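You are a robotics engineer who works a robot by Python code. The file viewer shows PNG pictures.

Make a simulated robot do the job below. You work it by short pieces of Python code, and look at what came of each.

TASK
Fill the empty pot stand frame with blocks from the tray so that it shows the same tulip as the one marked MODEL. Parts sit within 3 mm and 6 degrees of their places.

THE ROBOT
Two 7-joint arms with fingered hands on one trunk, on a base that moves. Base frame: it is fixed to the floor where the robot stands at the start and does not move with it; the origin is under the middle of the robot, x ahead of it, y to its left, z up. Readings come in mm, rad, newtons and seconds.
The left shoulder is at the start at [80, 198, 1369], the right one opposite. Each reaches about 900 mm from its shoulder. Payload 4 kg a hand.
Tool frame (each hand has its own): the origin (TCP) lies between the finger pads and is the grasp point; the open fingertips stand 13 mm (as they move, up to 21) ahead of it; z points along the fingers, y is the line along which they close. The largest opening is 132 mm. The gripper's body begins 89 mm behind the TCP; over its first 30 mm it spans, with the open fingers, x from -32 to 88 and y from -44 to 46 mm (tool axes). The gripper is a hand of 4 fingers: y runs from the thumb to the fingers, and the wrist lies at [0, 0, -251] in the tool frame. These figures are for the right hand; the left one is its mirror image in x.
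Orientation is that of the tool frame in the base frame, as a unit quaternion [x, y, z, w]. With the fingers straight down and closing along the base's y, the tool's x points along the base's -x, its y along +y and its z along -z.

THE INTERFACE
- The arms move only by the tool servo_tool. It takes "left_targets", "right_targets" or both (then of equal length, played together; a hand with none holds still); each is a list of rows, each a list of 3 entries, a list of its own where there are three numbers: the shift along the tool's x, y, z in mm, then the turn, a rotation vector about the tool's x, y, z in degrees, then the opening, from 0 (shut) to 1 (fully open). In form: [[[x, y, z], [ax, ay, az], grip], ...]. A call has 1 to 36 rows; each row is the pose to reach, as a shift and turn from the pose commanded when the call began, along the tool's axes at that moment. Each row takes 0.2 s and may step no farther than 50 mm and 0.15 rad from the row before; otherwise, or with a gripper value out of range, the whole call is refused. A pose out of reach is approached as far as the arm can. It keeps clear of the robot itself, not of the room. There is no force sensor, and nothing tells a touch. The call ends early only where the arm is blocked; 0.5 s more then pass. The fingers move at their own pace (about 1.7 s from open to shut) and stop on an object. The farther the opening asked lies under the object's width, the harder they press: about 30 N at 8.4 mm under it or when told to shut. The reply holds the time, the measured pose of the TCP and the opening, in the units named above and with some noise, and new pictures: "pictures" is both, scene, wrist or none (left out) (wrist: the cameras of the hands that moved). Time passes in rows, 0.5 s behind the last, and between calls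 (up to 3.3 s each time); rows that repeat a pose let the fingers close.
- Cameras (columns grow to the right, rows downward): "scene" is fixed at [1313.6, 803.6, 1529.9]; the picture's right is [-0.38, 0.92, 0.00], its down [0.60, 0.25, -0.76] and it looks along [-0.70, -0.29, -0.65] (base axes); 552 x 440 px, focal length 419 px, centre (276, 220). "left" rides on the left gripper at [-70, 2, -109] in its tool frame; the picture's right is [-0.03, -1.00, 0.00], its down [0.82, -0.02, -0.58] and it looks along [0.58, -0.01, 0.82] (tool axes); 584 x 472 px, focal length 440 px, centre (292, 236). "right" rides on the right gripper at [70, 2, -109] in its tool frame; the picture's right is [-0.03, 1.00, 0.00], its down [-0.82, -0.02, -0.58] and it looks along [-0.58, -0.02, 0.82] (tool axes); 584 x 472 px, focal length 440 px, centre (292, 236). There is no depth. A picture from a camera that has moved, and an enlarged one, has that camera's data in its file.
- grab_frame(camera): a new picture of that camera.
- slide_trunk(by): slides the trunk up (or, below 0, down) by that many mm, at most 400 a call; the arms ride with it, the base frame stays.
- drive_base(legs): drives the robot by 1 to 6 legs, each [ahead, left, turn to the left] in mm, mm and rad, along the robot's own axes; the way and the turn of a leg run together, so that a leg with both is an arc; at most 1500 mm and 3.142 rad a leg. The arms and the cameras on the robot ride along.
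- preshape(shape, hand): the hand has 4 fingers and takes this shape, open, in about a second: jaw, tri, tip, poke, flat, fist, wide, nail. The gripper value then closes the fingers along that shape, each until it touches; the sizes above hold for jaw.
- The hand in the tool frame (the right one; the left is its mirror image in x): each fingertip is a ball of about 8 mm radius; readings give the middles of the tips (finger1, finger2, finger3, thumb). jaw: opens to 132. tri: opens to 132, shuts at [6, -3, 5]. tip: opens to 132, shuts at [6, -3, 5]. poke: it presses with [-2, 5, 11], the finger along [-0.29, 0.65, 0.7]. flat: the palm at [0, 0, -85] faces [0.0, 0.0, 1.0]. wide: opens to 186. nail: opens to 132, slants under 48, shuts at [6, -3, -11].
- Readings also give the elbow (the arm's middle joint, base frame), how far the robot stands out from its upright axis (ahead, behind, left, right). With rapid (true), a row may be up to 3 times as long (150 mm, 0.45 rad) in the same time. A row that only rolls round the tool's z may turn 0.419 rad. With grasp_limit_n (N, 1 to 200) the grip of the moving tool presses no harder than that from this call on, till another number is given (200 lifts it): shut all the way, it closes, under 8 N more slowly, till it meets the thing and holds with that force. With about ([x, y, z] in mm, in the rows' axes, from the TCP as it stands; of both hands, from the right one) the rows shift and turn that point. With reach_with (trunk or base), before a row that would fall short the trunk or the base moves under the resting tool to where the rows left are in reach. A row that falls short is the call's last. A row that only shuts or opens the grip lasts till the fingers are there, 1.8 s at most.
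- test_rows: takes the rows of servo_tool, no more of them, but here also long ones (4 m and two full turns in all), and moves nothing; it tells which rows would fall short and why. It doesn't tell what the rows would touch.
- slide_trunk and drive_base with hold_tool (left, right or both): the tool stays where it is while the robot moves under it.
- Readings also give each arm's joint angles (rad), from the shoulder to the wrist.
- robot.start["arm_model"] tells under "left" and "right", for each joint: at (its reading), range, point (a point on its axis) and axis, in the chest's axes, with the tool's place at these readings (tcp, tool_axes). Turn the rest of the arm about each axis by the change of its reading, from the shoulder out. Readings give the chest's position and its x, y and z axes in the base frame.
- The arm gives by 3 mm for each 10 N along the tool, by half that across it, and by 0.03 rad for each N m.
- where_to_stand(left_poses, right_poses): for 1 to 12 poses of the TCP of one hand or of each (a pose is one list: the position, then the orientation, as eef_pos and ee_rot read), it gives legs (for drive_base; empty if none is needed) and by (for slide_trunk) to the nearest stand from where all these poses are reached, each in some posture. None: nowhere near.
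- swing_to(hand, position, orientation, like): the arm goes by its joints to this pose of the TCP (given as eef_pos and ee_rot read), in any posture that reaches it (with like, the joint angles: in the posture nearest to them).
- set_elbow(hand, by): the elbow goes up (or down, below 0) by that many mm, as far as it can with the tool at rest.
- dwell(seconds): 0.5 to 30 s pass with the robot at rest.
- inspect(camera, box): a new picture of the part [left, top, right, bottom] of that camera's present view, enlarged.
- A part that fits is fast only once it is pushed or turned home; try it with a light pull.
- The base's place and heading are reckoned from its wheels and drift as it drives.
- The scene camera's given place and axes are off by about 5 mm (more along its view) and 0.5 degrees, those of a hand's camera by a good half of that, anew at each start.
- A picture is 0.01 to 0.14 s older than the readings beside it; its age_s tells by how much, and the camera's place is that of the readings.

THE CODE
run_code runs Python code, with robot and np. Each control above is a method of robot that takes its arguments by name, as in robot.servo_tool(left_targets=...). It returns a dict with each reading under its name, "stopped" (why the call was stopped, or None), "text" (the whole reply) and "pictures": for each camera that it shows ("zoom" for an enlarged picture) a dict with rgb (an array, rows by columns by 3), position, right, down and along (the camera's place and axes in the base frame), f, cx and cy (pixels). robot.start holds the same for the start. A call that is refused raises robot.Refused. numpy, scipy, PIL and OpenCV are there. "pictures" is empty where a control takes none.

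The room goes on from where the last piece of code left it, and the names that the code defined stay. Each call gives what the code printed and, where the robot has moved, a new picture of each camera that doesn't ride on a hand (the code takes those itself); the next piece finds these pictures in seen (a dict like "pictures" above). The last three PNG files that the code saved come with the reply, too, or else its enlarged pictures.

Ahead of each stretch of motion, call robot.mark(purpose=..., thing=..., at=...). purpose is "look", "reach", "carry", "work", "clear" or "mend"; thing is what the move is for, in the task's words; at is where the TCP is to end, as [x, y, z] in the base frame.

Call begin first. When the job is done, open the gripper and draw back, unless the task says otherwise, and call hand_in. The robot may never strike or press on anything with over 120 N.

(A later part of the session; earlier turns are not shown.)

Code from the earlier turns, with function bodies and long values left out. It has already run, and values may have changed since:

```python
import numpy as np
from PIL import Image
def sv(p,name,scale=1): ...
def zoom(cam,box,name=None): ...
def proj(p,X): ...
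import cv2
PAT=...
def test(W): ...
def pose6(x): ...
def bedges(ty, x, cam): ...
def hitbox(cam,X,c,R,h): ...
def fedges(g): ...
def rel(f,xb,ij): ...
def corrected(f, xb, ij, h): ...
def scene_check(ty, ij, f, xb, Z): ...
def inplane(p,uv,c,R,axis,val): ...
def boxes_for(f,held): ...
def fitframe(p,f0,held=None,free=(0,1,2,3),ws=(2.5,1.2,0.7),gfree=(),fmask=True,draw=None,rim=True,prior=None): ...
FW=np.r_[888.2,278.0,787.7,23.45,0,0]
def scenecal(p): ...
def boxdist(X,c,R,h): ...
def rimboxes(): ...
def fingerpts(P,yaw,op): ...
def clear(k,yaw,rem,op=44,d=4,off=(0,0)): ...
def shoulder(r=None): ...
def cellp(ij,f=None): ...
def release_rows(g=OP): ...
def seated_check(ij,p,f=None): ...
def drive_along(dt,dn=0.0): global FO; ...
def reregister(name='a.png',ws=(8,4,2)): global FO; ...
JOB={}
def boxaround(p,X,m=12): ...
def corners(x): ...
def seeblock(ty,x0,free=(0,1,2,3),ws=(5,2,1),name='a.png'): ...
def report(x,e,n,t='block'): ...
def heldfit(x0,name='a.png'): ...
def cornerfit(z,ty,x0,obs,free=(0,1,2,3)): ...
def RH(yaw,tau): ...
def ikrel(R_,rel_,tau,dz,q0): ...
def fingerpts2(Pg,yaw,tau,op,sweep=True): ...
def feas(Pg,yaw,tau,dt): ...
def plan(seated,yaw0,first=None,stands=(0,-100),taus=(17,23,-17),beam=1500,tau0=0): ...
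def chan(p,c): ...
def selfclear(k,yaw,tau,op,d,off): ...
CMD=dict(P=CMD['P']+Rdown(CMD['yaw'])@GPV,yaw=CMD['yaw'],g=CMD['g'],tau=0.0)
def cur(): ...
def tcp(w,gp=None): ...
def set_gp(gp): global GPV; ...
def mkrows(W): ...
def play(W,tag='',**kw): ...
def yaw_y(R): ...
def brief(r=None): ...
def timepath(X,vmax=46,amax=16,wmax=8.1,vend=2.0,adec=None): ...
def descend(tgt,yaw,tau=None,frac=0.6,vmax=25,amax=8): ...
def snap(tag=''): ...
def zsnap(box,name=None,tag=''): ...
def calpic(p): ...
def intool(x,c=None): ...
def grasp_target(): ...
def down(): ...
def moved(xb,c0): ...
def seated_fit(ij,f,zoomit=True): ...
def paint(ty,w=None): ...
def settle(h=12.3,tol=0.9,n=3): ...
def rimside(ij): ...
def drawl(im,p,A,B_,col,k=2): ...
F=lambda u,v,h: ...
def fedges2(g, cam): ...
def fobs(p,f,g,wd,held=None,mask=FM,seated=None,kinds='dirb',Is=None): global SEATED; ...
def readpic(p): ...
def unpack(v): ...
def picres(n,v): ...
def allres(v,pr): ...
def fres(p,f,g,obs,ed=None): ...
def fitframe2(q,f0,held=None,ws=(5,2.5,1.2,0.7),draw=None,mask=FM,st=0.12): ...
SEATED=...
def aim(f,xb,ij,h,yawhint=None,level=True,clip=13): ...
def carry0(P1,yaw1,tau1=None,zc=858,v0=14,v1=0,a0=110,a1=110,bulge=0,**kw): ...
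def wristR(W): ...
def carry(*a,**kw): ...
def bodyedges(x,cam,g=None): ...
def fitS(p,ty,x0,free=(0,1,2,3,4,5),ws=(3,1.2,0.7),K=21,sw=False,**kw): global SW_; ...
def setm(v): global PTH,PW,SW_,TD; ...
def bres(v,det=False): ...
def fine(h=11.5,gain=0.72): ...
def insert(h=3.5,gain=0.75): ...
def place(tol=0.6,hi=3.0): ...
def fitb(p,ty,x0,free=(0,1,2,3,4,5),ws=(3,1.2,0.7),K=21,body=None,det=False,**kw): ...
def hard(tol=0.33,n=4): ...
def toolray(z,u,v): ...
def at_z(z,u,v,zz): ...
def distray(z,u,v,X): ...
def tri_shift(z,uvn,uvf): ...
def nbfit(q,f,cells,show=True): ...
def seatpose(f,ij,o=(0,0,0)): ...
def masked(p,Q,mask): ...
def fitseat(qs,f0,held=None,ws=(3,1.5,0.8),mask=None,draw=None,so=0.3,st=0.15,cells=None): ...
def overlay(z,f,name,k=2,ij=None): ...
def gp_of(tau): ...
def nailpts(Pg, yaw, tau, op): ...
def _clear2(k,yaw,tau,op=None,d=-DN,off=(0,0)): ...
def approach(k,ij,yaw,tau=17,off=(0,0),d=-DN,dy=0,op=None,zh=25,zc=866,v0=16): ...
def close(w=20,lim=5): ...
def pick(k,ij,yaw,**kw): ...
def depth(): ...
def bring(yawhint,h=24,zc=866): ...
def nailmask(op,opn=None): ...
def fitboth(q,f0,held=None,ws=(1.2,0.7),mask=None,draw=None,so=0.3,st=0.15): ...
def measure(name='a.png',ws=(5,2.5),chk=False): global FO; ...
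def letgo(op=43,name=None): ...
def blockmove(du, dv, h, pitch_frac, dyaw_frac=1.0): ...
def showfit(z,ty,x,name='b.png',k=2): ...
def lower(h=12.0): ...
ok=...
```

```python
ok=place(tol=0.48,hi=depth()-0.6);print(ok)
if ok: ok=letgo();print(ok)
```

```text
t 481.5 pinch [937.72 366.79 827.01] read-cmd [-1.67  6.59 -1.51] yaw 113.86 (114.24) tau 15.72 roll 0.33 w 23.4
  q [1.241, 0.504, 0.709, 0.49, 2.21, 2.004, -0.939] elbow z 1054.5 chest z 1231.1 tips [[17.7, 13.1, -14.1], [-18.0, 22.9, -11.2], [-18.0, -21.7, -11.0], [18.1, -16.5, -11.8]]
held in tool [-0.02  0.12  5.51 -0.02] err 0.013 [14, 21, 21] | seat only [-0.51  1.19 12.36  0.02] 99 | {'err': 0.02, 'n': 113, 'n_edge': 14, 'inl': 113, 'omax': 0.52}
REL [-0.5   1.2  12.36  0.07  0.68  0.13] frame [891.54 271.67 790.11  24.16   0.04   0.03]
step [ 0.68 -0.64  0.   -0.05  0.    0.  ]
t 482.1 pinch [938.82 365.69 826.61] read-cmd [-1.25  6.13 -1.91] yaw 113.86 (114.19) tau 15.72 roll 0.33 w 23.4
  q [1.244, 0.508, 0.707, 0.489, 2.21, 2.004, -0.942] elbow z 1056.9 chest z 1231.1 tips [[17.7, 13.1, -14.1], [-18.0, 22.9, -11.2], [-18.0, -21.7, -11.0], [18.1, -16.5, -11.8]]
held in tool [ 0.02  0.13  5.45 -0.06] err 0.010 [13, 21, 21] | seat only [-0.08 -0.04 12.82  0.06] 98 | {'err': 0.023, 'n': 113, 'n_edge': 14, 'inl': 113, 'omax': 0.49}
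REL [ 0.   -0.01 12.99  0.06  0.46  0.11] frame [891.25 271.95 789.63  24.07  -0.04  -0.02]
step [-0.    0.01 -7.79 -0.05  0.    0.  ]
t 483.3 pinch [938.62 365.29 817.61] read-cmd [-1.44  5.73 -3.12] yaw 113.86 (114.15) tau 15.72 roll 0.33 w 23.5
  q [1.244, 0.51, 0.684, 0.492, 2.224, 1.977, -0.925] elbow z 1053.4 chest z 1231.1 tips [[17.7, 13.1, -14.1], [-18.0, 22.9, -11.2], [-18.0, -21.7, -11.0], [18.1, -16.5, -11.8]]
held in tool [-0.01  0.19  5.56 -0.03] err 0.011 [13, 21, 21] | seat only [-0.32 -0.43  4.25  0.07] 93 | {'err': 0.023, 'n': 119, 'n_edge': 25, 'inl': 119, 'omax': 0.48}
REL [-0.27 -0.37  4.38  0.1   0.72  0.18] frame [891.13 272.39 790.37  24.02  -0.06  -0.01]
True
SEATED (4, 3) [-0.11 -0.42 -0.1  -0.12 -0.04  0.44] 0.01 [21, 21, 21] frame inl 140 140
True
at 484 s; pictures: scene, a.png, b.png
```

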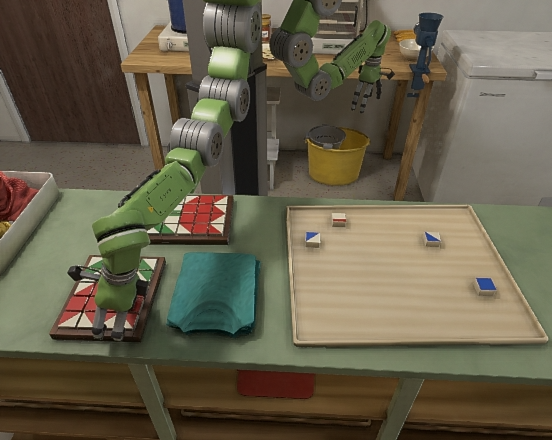

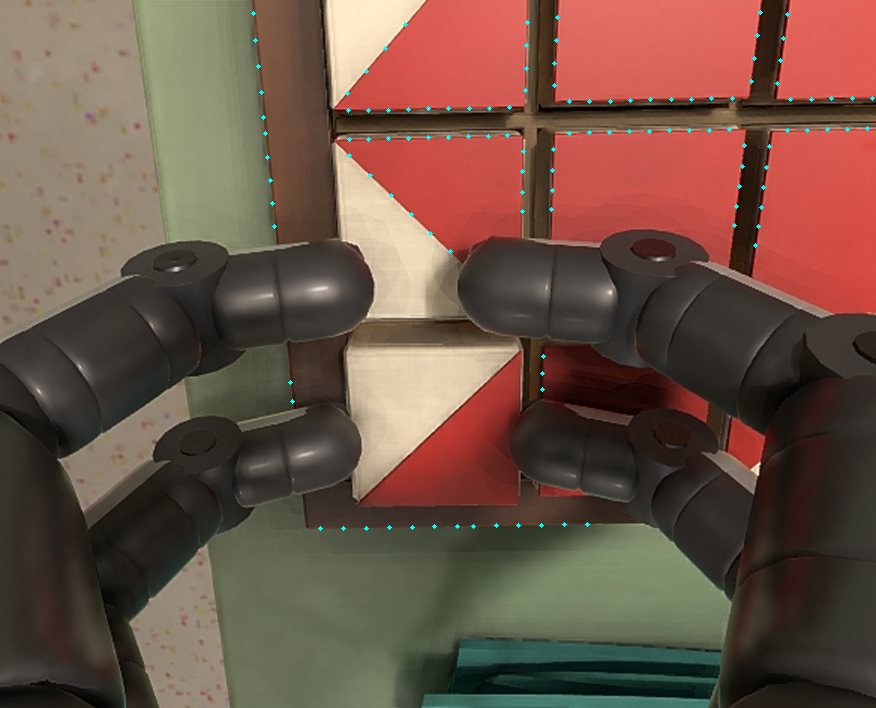

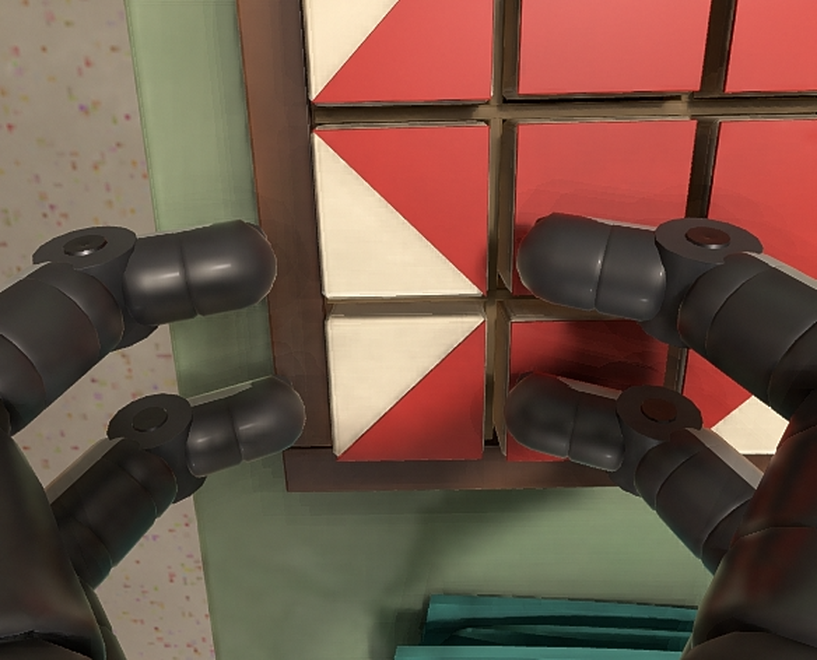

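```python
Pe=np.array([700.,530.,950.]);S_=scenecal(seen['scene'])
print(proj(S_,np.array([Pe,Pe+[0,0,100],Pe+[0,0,250]])))
W=carry(Pe,95,8,zc=950,v0=30,v1=0,a0=140,a1=60)
up_=W[:,2]-CMD['P'][2];W[up_>55,4]=1.0
t_=test(W);print(W[:,[2,4]].T,t_.split('\n')[0]);assert t_.startswith('every row')
robot.mark(purpose='clear',thing='filled pot stand frame',at=tcp(W[-1]).tolist())
r=play(W,'back');brief()
s=robot.grab_frame(camera='scene')['pictures']['scene']
Zf=zoom('scene',[45,245,175,350],None);sv(Zf,'a.png',1.8)
Zm=zoom('scene',[125,172,245,268],None);sv(Zm,'b.png',1.8)
```

```text
[[250.37 223.24]
 [248.57 184.59]
 [245.24 113.32]]
bulge 195 min wrist radius 400
[[830.04 854.07 884.25 905.52 921.08 933.44 943.17 949.35 950.   950.   950.   950.   950.   950.   950.   950.   950.   950.  ]
 [  0.33   0.33   1.     1.     1.     1.     1.     1.     1.     1.     1.     1.     1.     1.     1.     1.     1.     1.  ]] right hand would fall short: row 8, 15, 16, 17, 18 (row 8: the arm is stretched; short by 33.0 mm and 0.035 rad; the last pose is in reach with the trunk moved by 50.0 mm; with reach_with the robot looks for a place from which the rows are in reach)
Traceback (most recent call last):
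  File "code148", line 6, in <module>
    t_=test(W);print(W[:,[2,4]].T,t_.split('\n')[0]);assert t_.startswith('every row')
                                                            ~~~~~~~~~~~~~^^^^^^^^^^^^^
AssertionError
at 484 s; pictures: scene
```

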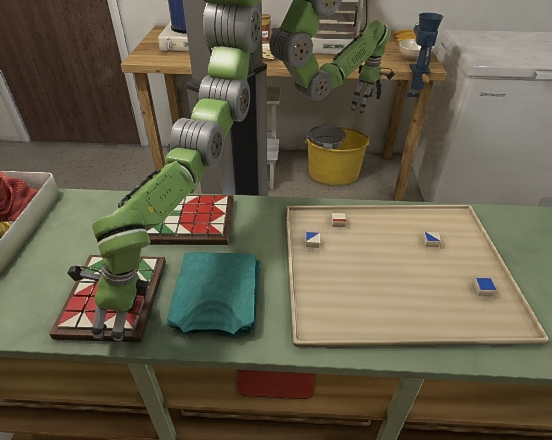

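```python
found=None
for Pe,yw_,tu_ in (([730,570,925],110,15.7),([730,580,910],110,15.7),([750,580,900],114,15.7)):
    W=carry0(np.array(Pe,float),yw_,tu_,zc=Pe[2],v0=30,v1=0,a0=120,a1=60)
    up_=W[:,2]-CMD['P'][2];W[up_>55,4]=1.0
    t_=test(W);print(Pe,len(W),t_.split('\n')[0][:150],proj(S_,np.array([Pe],float)))
    if t_.startswith('every row'): found=W;break
assert found is not None
robot.mark(purpose='clear',thing='filled pot stand frame',at=tcp(W[-1]).tolist())
r=play(W,'back');brief()
Zf=zoom('scene',[45,245,175,350],None);sv(Zf,'a.png',1.8)
Zm=zoom('scene',[125,172,245,268],None);sv(Zm,'b.png',1.8)
```

```text
[730, 570, 925] 13 every row is in reach [[261.04 246.66]]
t 488.1 pinch [728.69 577.36 921.71] read-cmd [-1.31  7.36 -3.29] yaw 109.68 (110.00) tau 16.02 roll 0.39 w 132.1
  q [0.686, -0.04, 1.511, 0.469, 1.648, 2.765, -0.946] elbow z 1083.6 chest z 1230.6 tips [[18.6, 73.5, 5.1], [-18.4, 74.4, 4.2], [-17.7, -72.8, 5.9], [18.2, -75.6, 6.2]]
at 488 s; pictures: scene, a.png, b.png
```

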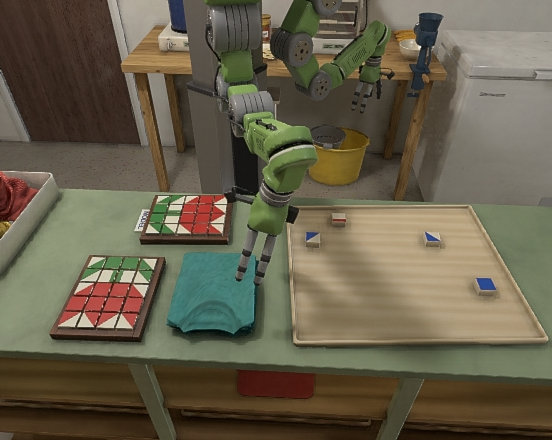

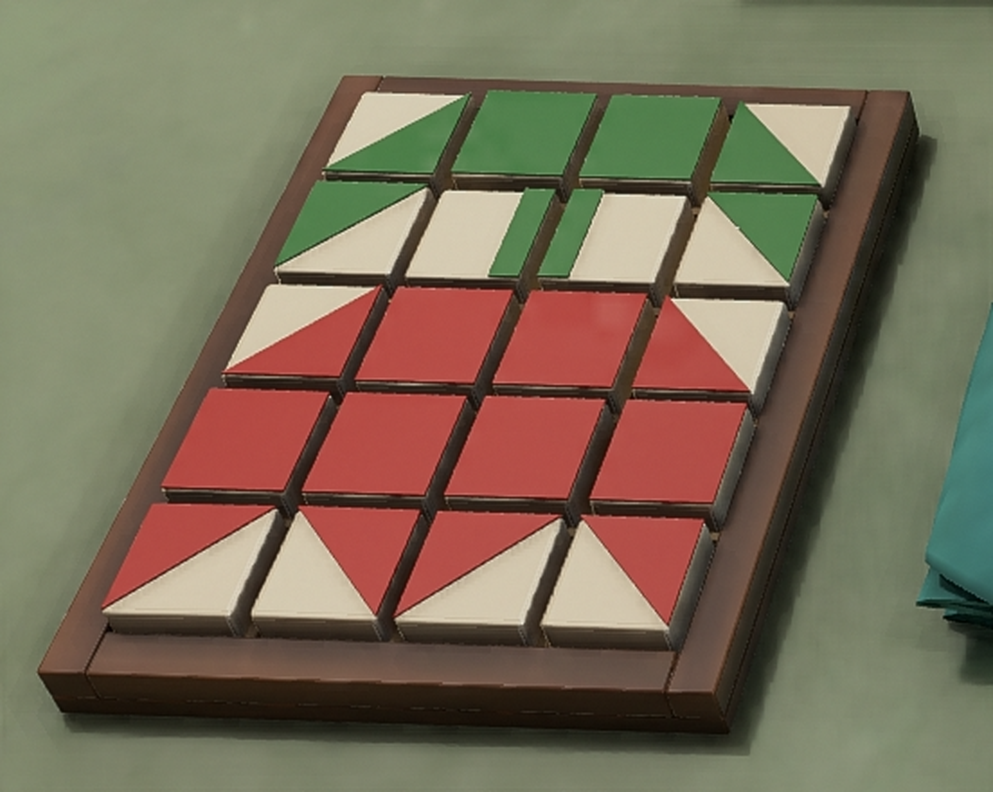

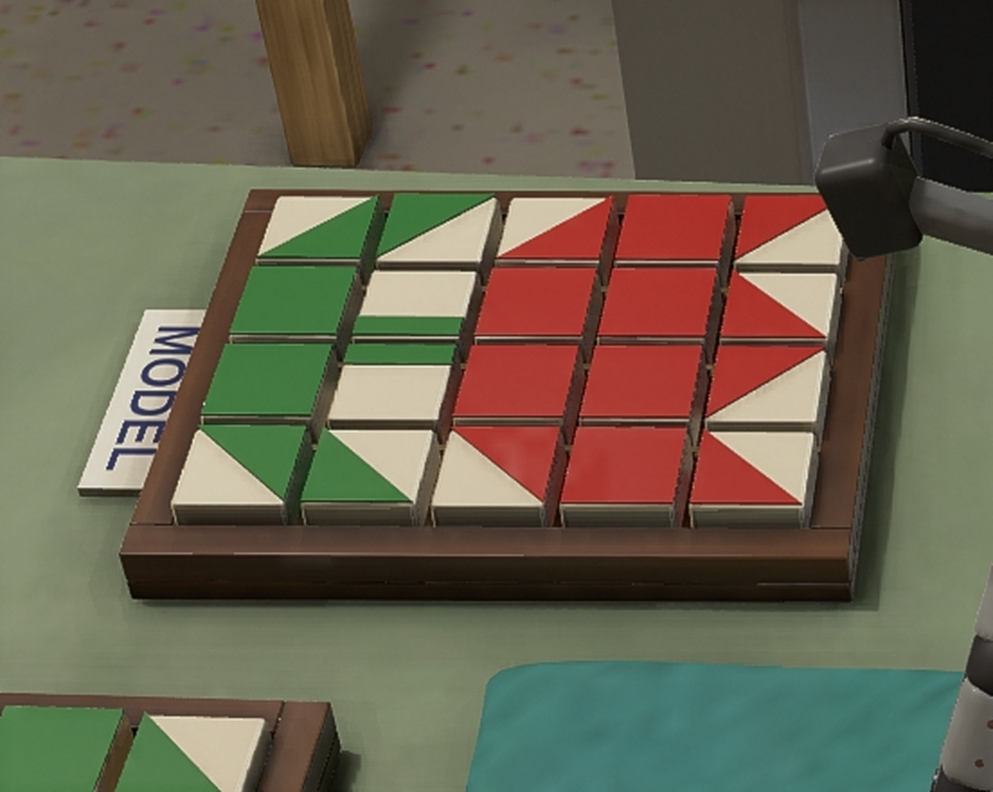

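```python
Zc=scenecal(Zf);nomask=np.zeros((472,584),np.uint8)
f,info,offs=fitseat([Zc],FW,None,ws=(5,2.5,1.5,0.9),mask=nomask);print(f,info,len(SEATED))
JOB['inframe']=False
worst=[]
for ij in sorted(PAT):
    x0=seatpose(f,ij);x_,e,n=fitb(Zc,PAT[ij][0],x0,free=(0,1,3),ws=(2,1,0.8));r_=rel(f,x_,ij);worst.append(np.abs(r_[[0,1,3]]))
    print(ij,PAT[ij],r_[[0,1,3]],round(e,3),n)
print('max du,dv,dyaw',np.max(worst,0))
def rectify(z,quad,W_=480,H_=600):
    M=cv2.getPerspectiveTransform(np.float32(quad)/1.8,np.float32([[10,10],[W_-10,10],[W_-10,H_-10],[10,H_-10]]))
    return cv2.warpPerspective(np.asarray(z['rgb']).astype(np.uint8),M,(W_,H_),flags=cv2.INTER_CUBIC)
A_=rectify(Zf,[(670,621),(104,608),(365,93),(851,105)]);M_=rectify(Zm,[(851,197),(804,504),(173,502),(281,196)])
Image.fromarray(np.hstack([A_,np.full((600,20,3),255,np.uint8),M_])).save('a.png')
s0=robot.start['pictures']['scene'];s1=robot.grab_frame(camera='scene')['pictures']['scene']
both=np.vstack([np.asarray(s0['rgb'])[160:380],np.asarray(s1['rgb'])[160:380]]).astype(np.uint8)
Image.fromarray(both).resize((1104,880),Image.LANCZOS).save('b.png')
```

```text
[889.57 277.79 788.39  23.74   0.04  -0.28] {'err': 0.042, 'n': 630, 'inl': 627} 20
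(0, 0) ('GT', 0) [ 0.16 -0.06 -0.26] 0.072 [21, 0, 20]
(0, 1) ('GF', 0) [-0.45 -0.18 -0.2 ] 0.034 [21, 21, 21, 21]
(0, 2) ('GF', 0) [-0.22 -0.46  0.17] 0.029 [21, 21, 21, 21]
(0, 3) ('GT', -90) [0.29 0.32 0.14] 0.044 [21, 1, 20]
(1, 0) ('GT', 180) [-0.56  0.21  0.03] 0.033 [21, 21, 19]
(1, 1) ('GS', 90) [ 0.28 -0.3   0.18] 0.051 [21, 18, 21, 21]
(1, 2) ('GS', -90) [-0.22 -0.17  0.03] 0.046 [21, 4, 21, 21]
(1, 3) ('GT', 90) [-0.54  0.29 -0.09] 0.033 [21, 21, 21]
(2, 0) ('RT', 0) [-0.44  0.47 -0.19] 0.071 [21, 0, 21]
(2, 1) ('RF', 0) [ 0.53 -0.02  0.06] 0.03 [21, 21, 21, 21]
(2, 2) ('RF', 0) [ 0.41 -0.06 -0.16] 0.031 [21, 21, 21, 21]
(2, 3) ('RT', -90) [ 0.55  0.39 -0.05] 0.046 [10, 21, 21]
(3, 0) ('RF', 0) [ 0.07 -0.12  0.14] 0.026 [20, 21, 21, 21]
(3, 1) ('RF', 0) [ 0.06 -0.4  -0.08] 0.028 [21, 21, 21, 21]
(3, 2) ('RF', 0) [-0.18 -0.4   0.02] 0.04 [21, 21, 21, 21]
(3, 3) ('RF', 0) [-0.28  0.44 -0.11] 0.046 [21, 21, 21, 21]
(4, 0) ('RT', 180) [0.17 0.29 0.83] 0.052 [21, 21, 20]
(4, 1) ('RT', 90) [-0.08  0.36 -0.29] 0.02 [21, 21, 21]
(4, 2) ('RT', 180) [ 0.11 -0.15  0.16] 0.025 [21, 20, 21]
(4, 3) ('RT', 90) [ 0.15 -0.36 -0.21] 0.015 [21, 21, 21]
max du,dv,dyaw [0.56 0.47 0.83]
at 488 s; pictures: a.png, b.png
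```

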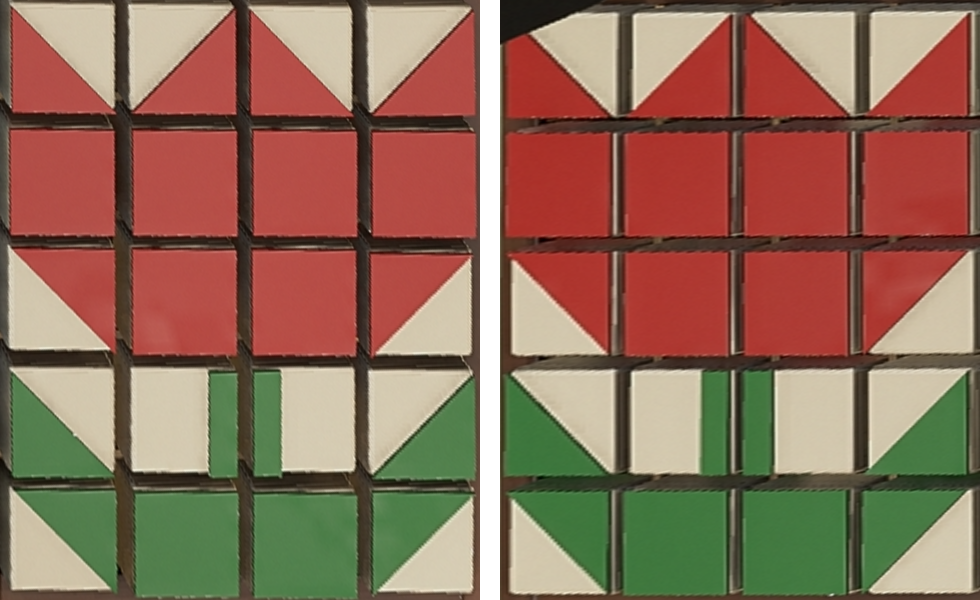

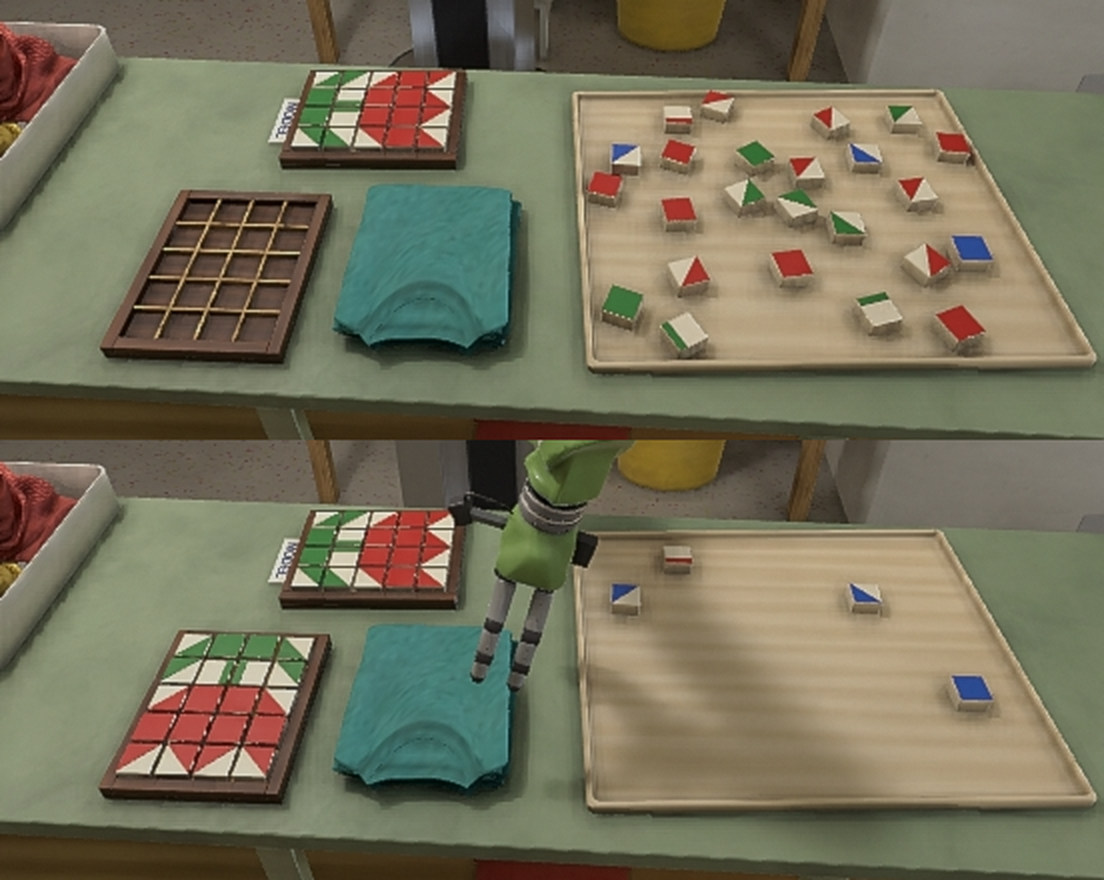

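Request:
hand_in()

```text
Handed in.
```

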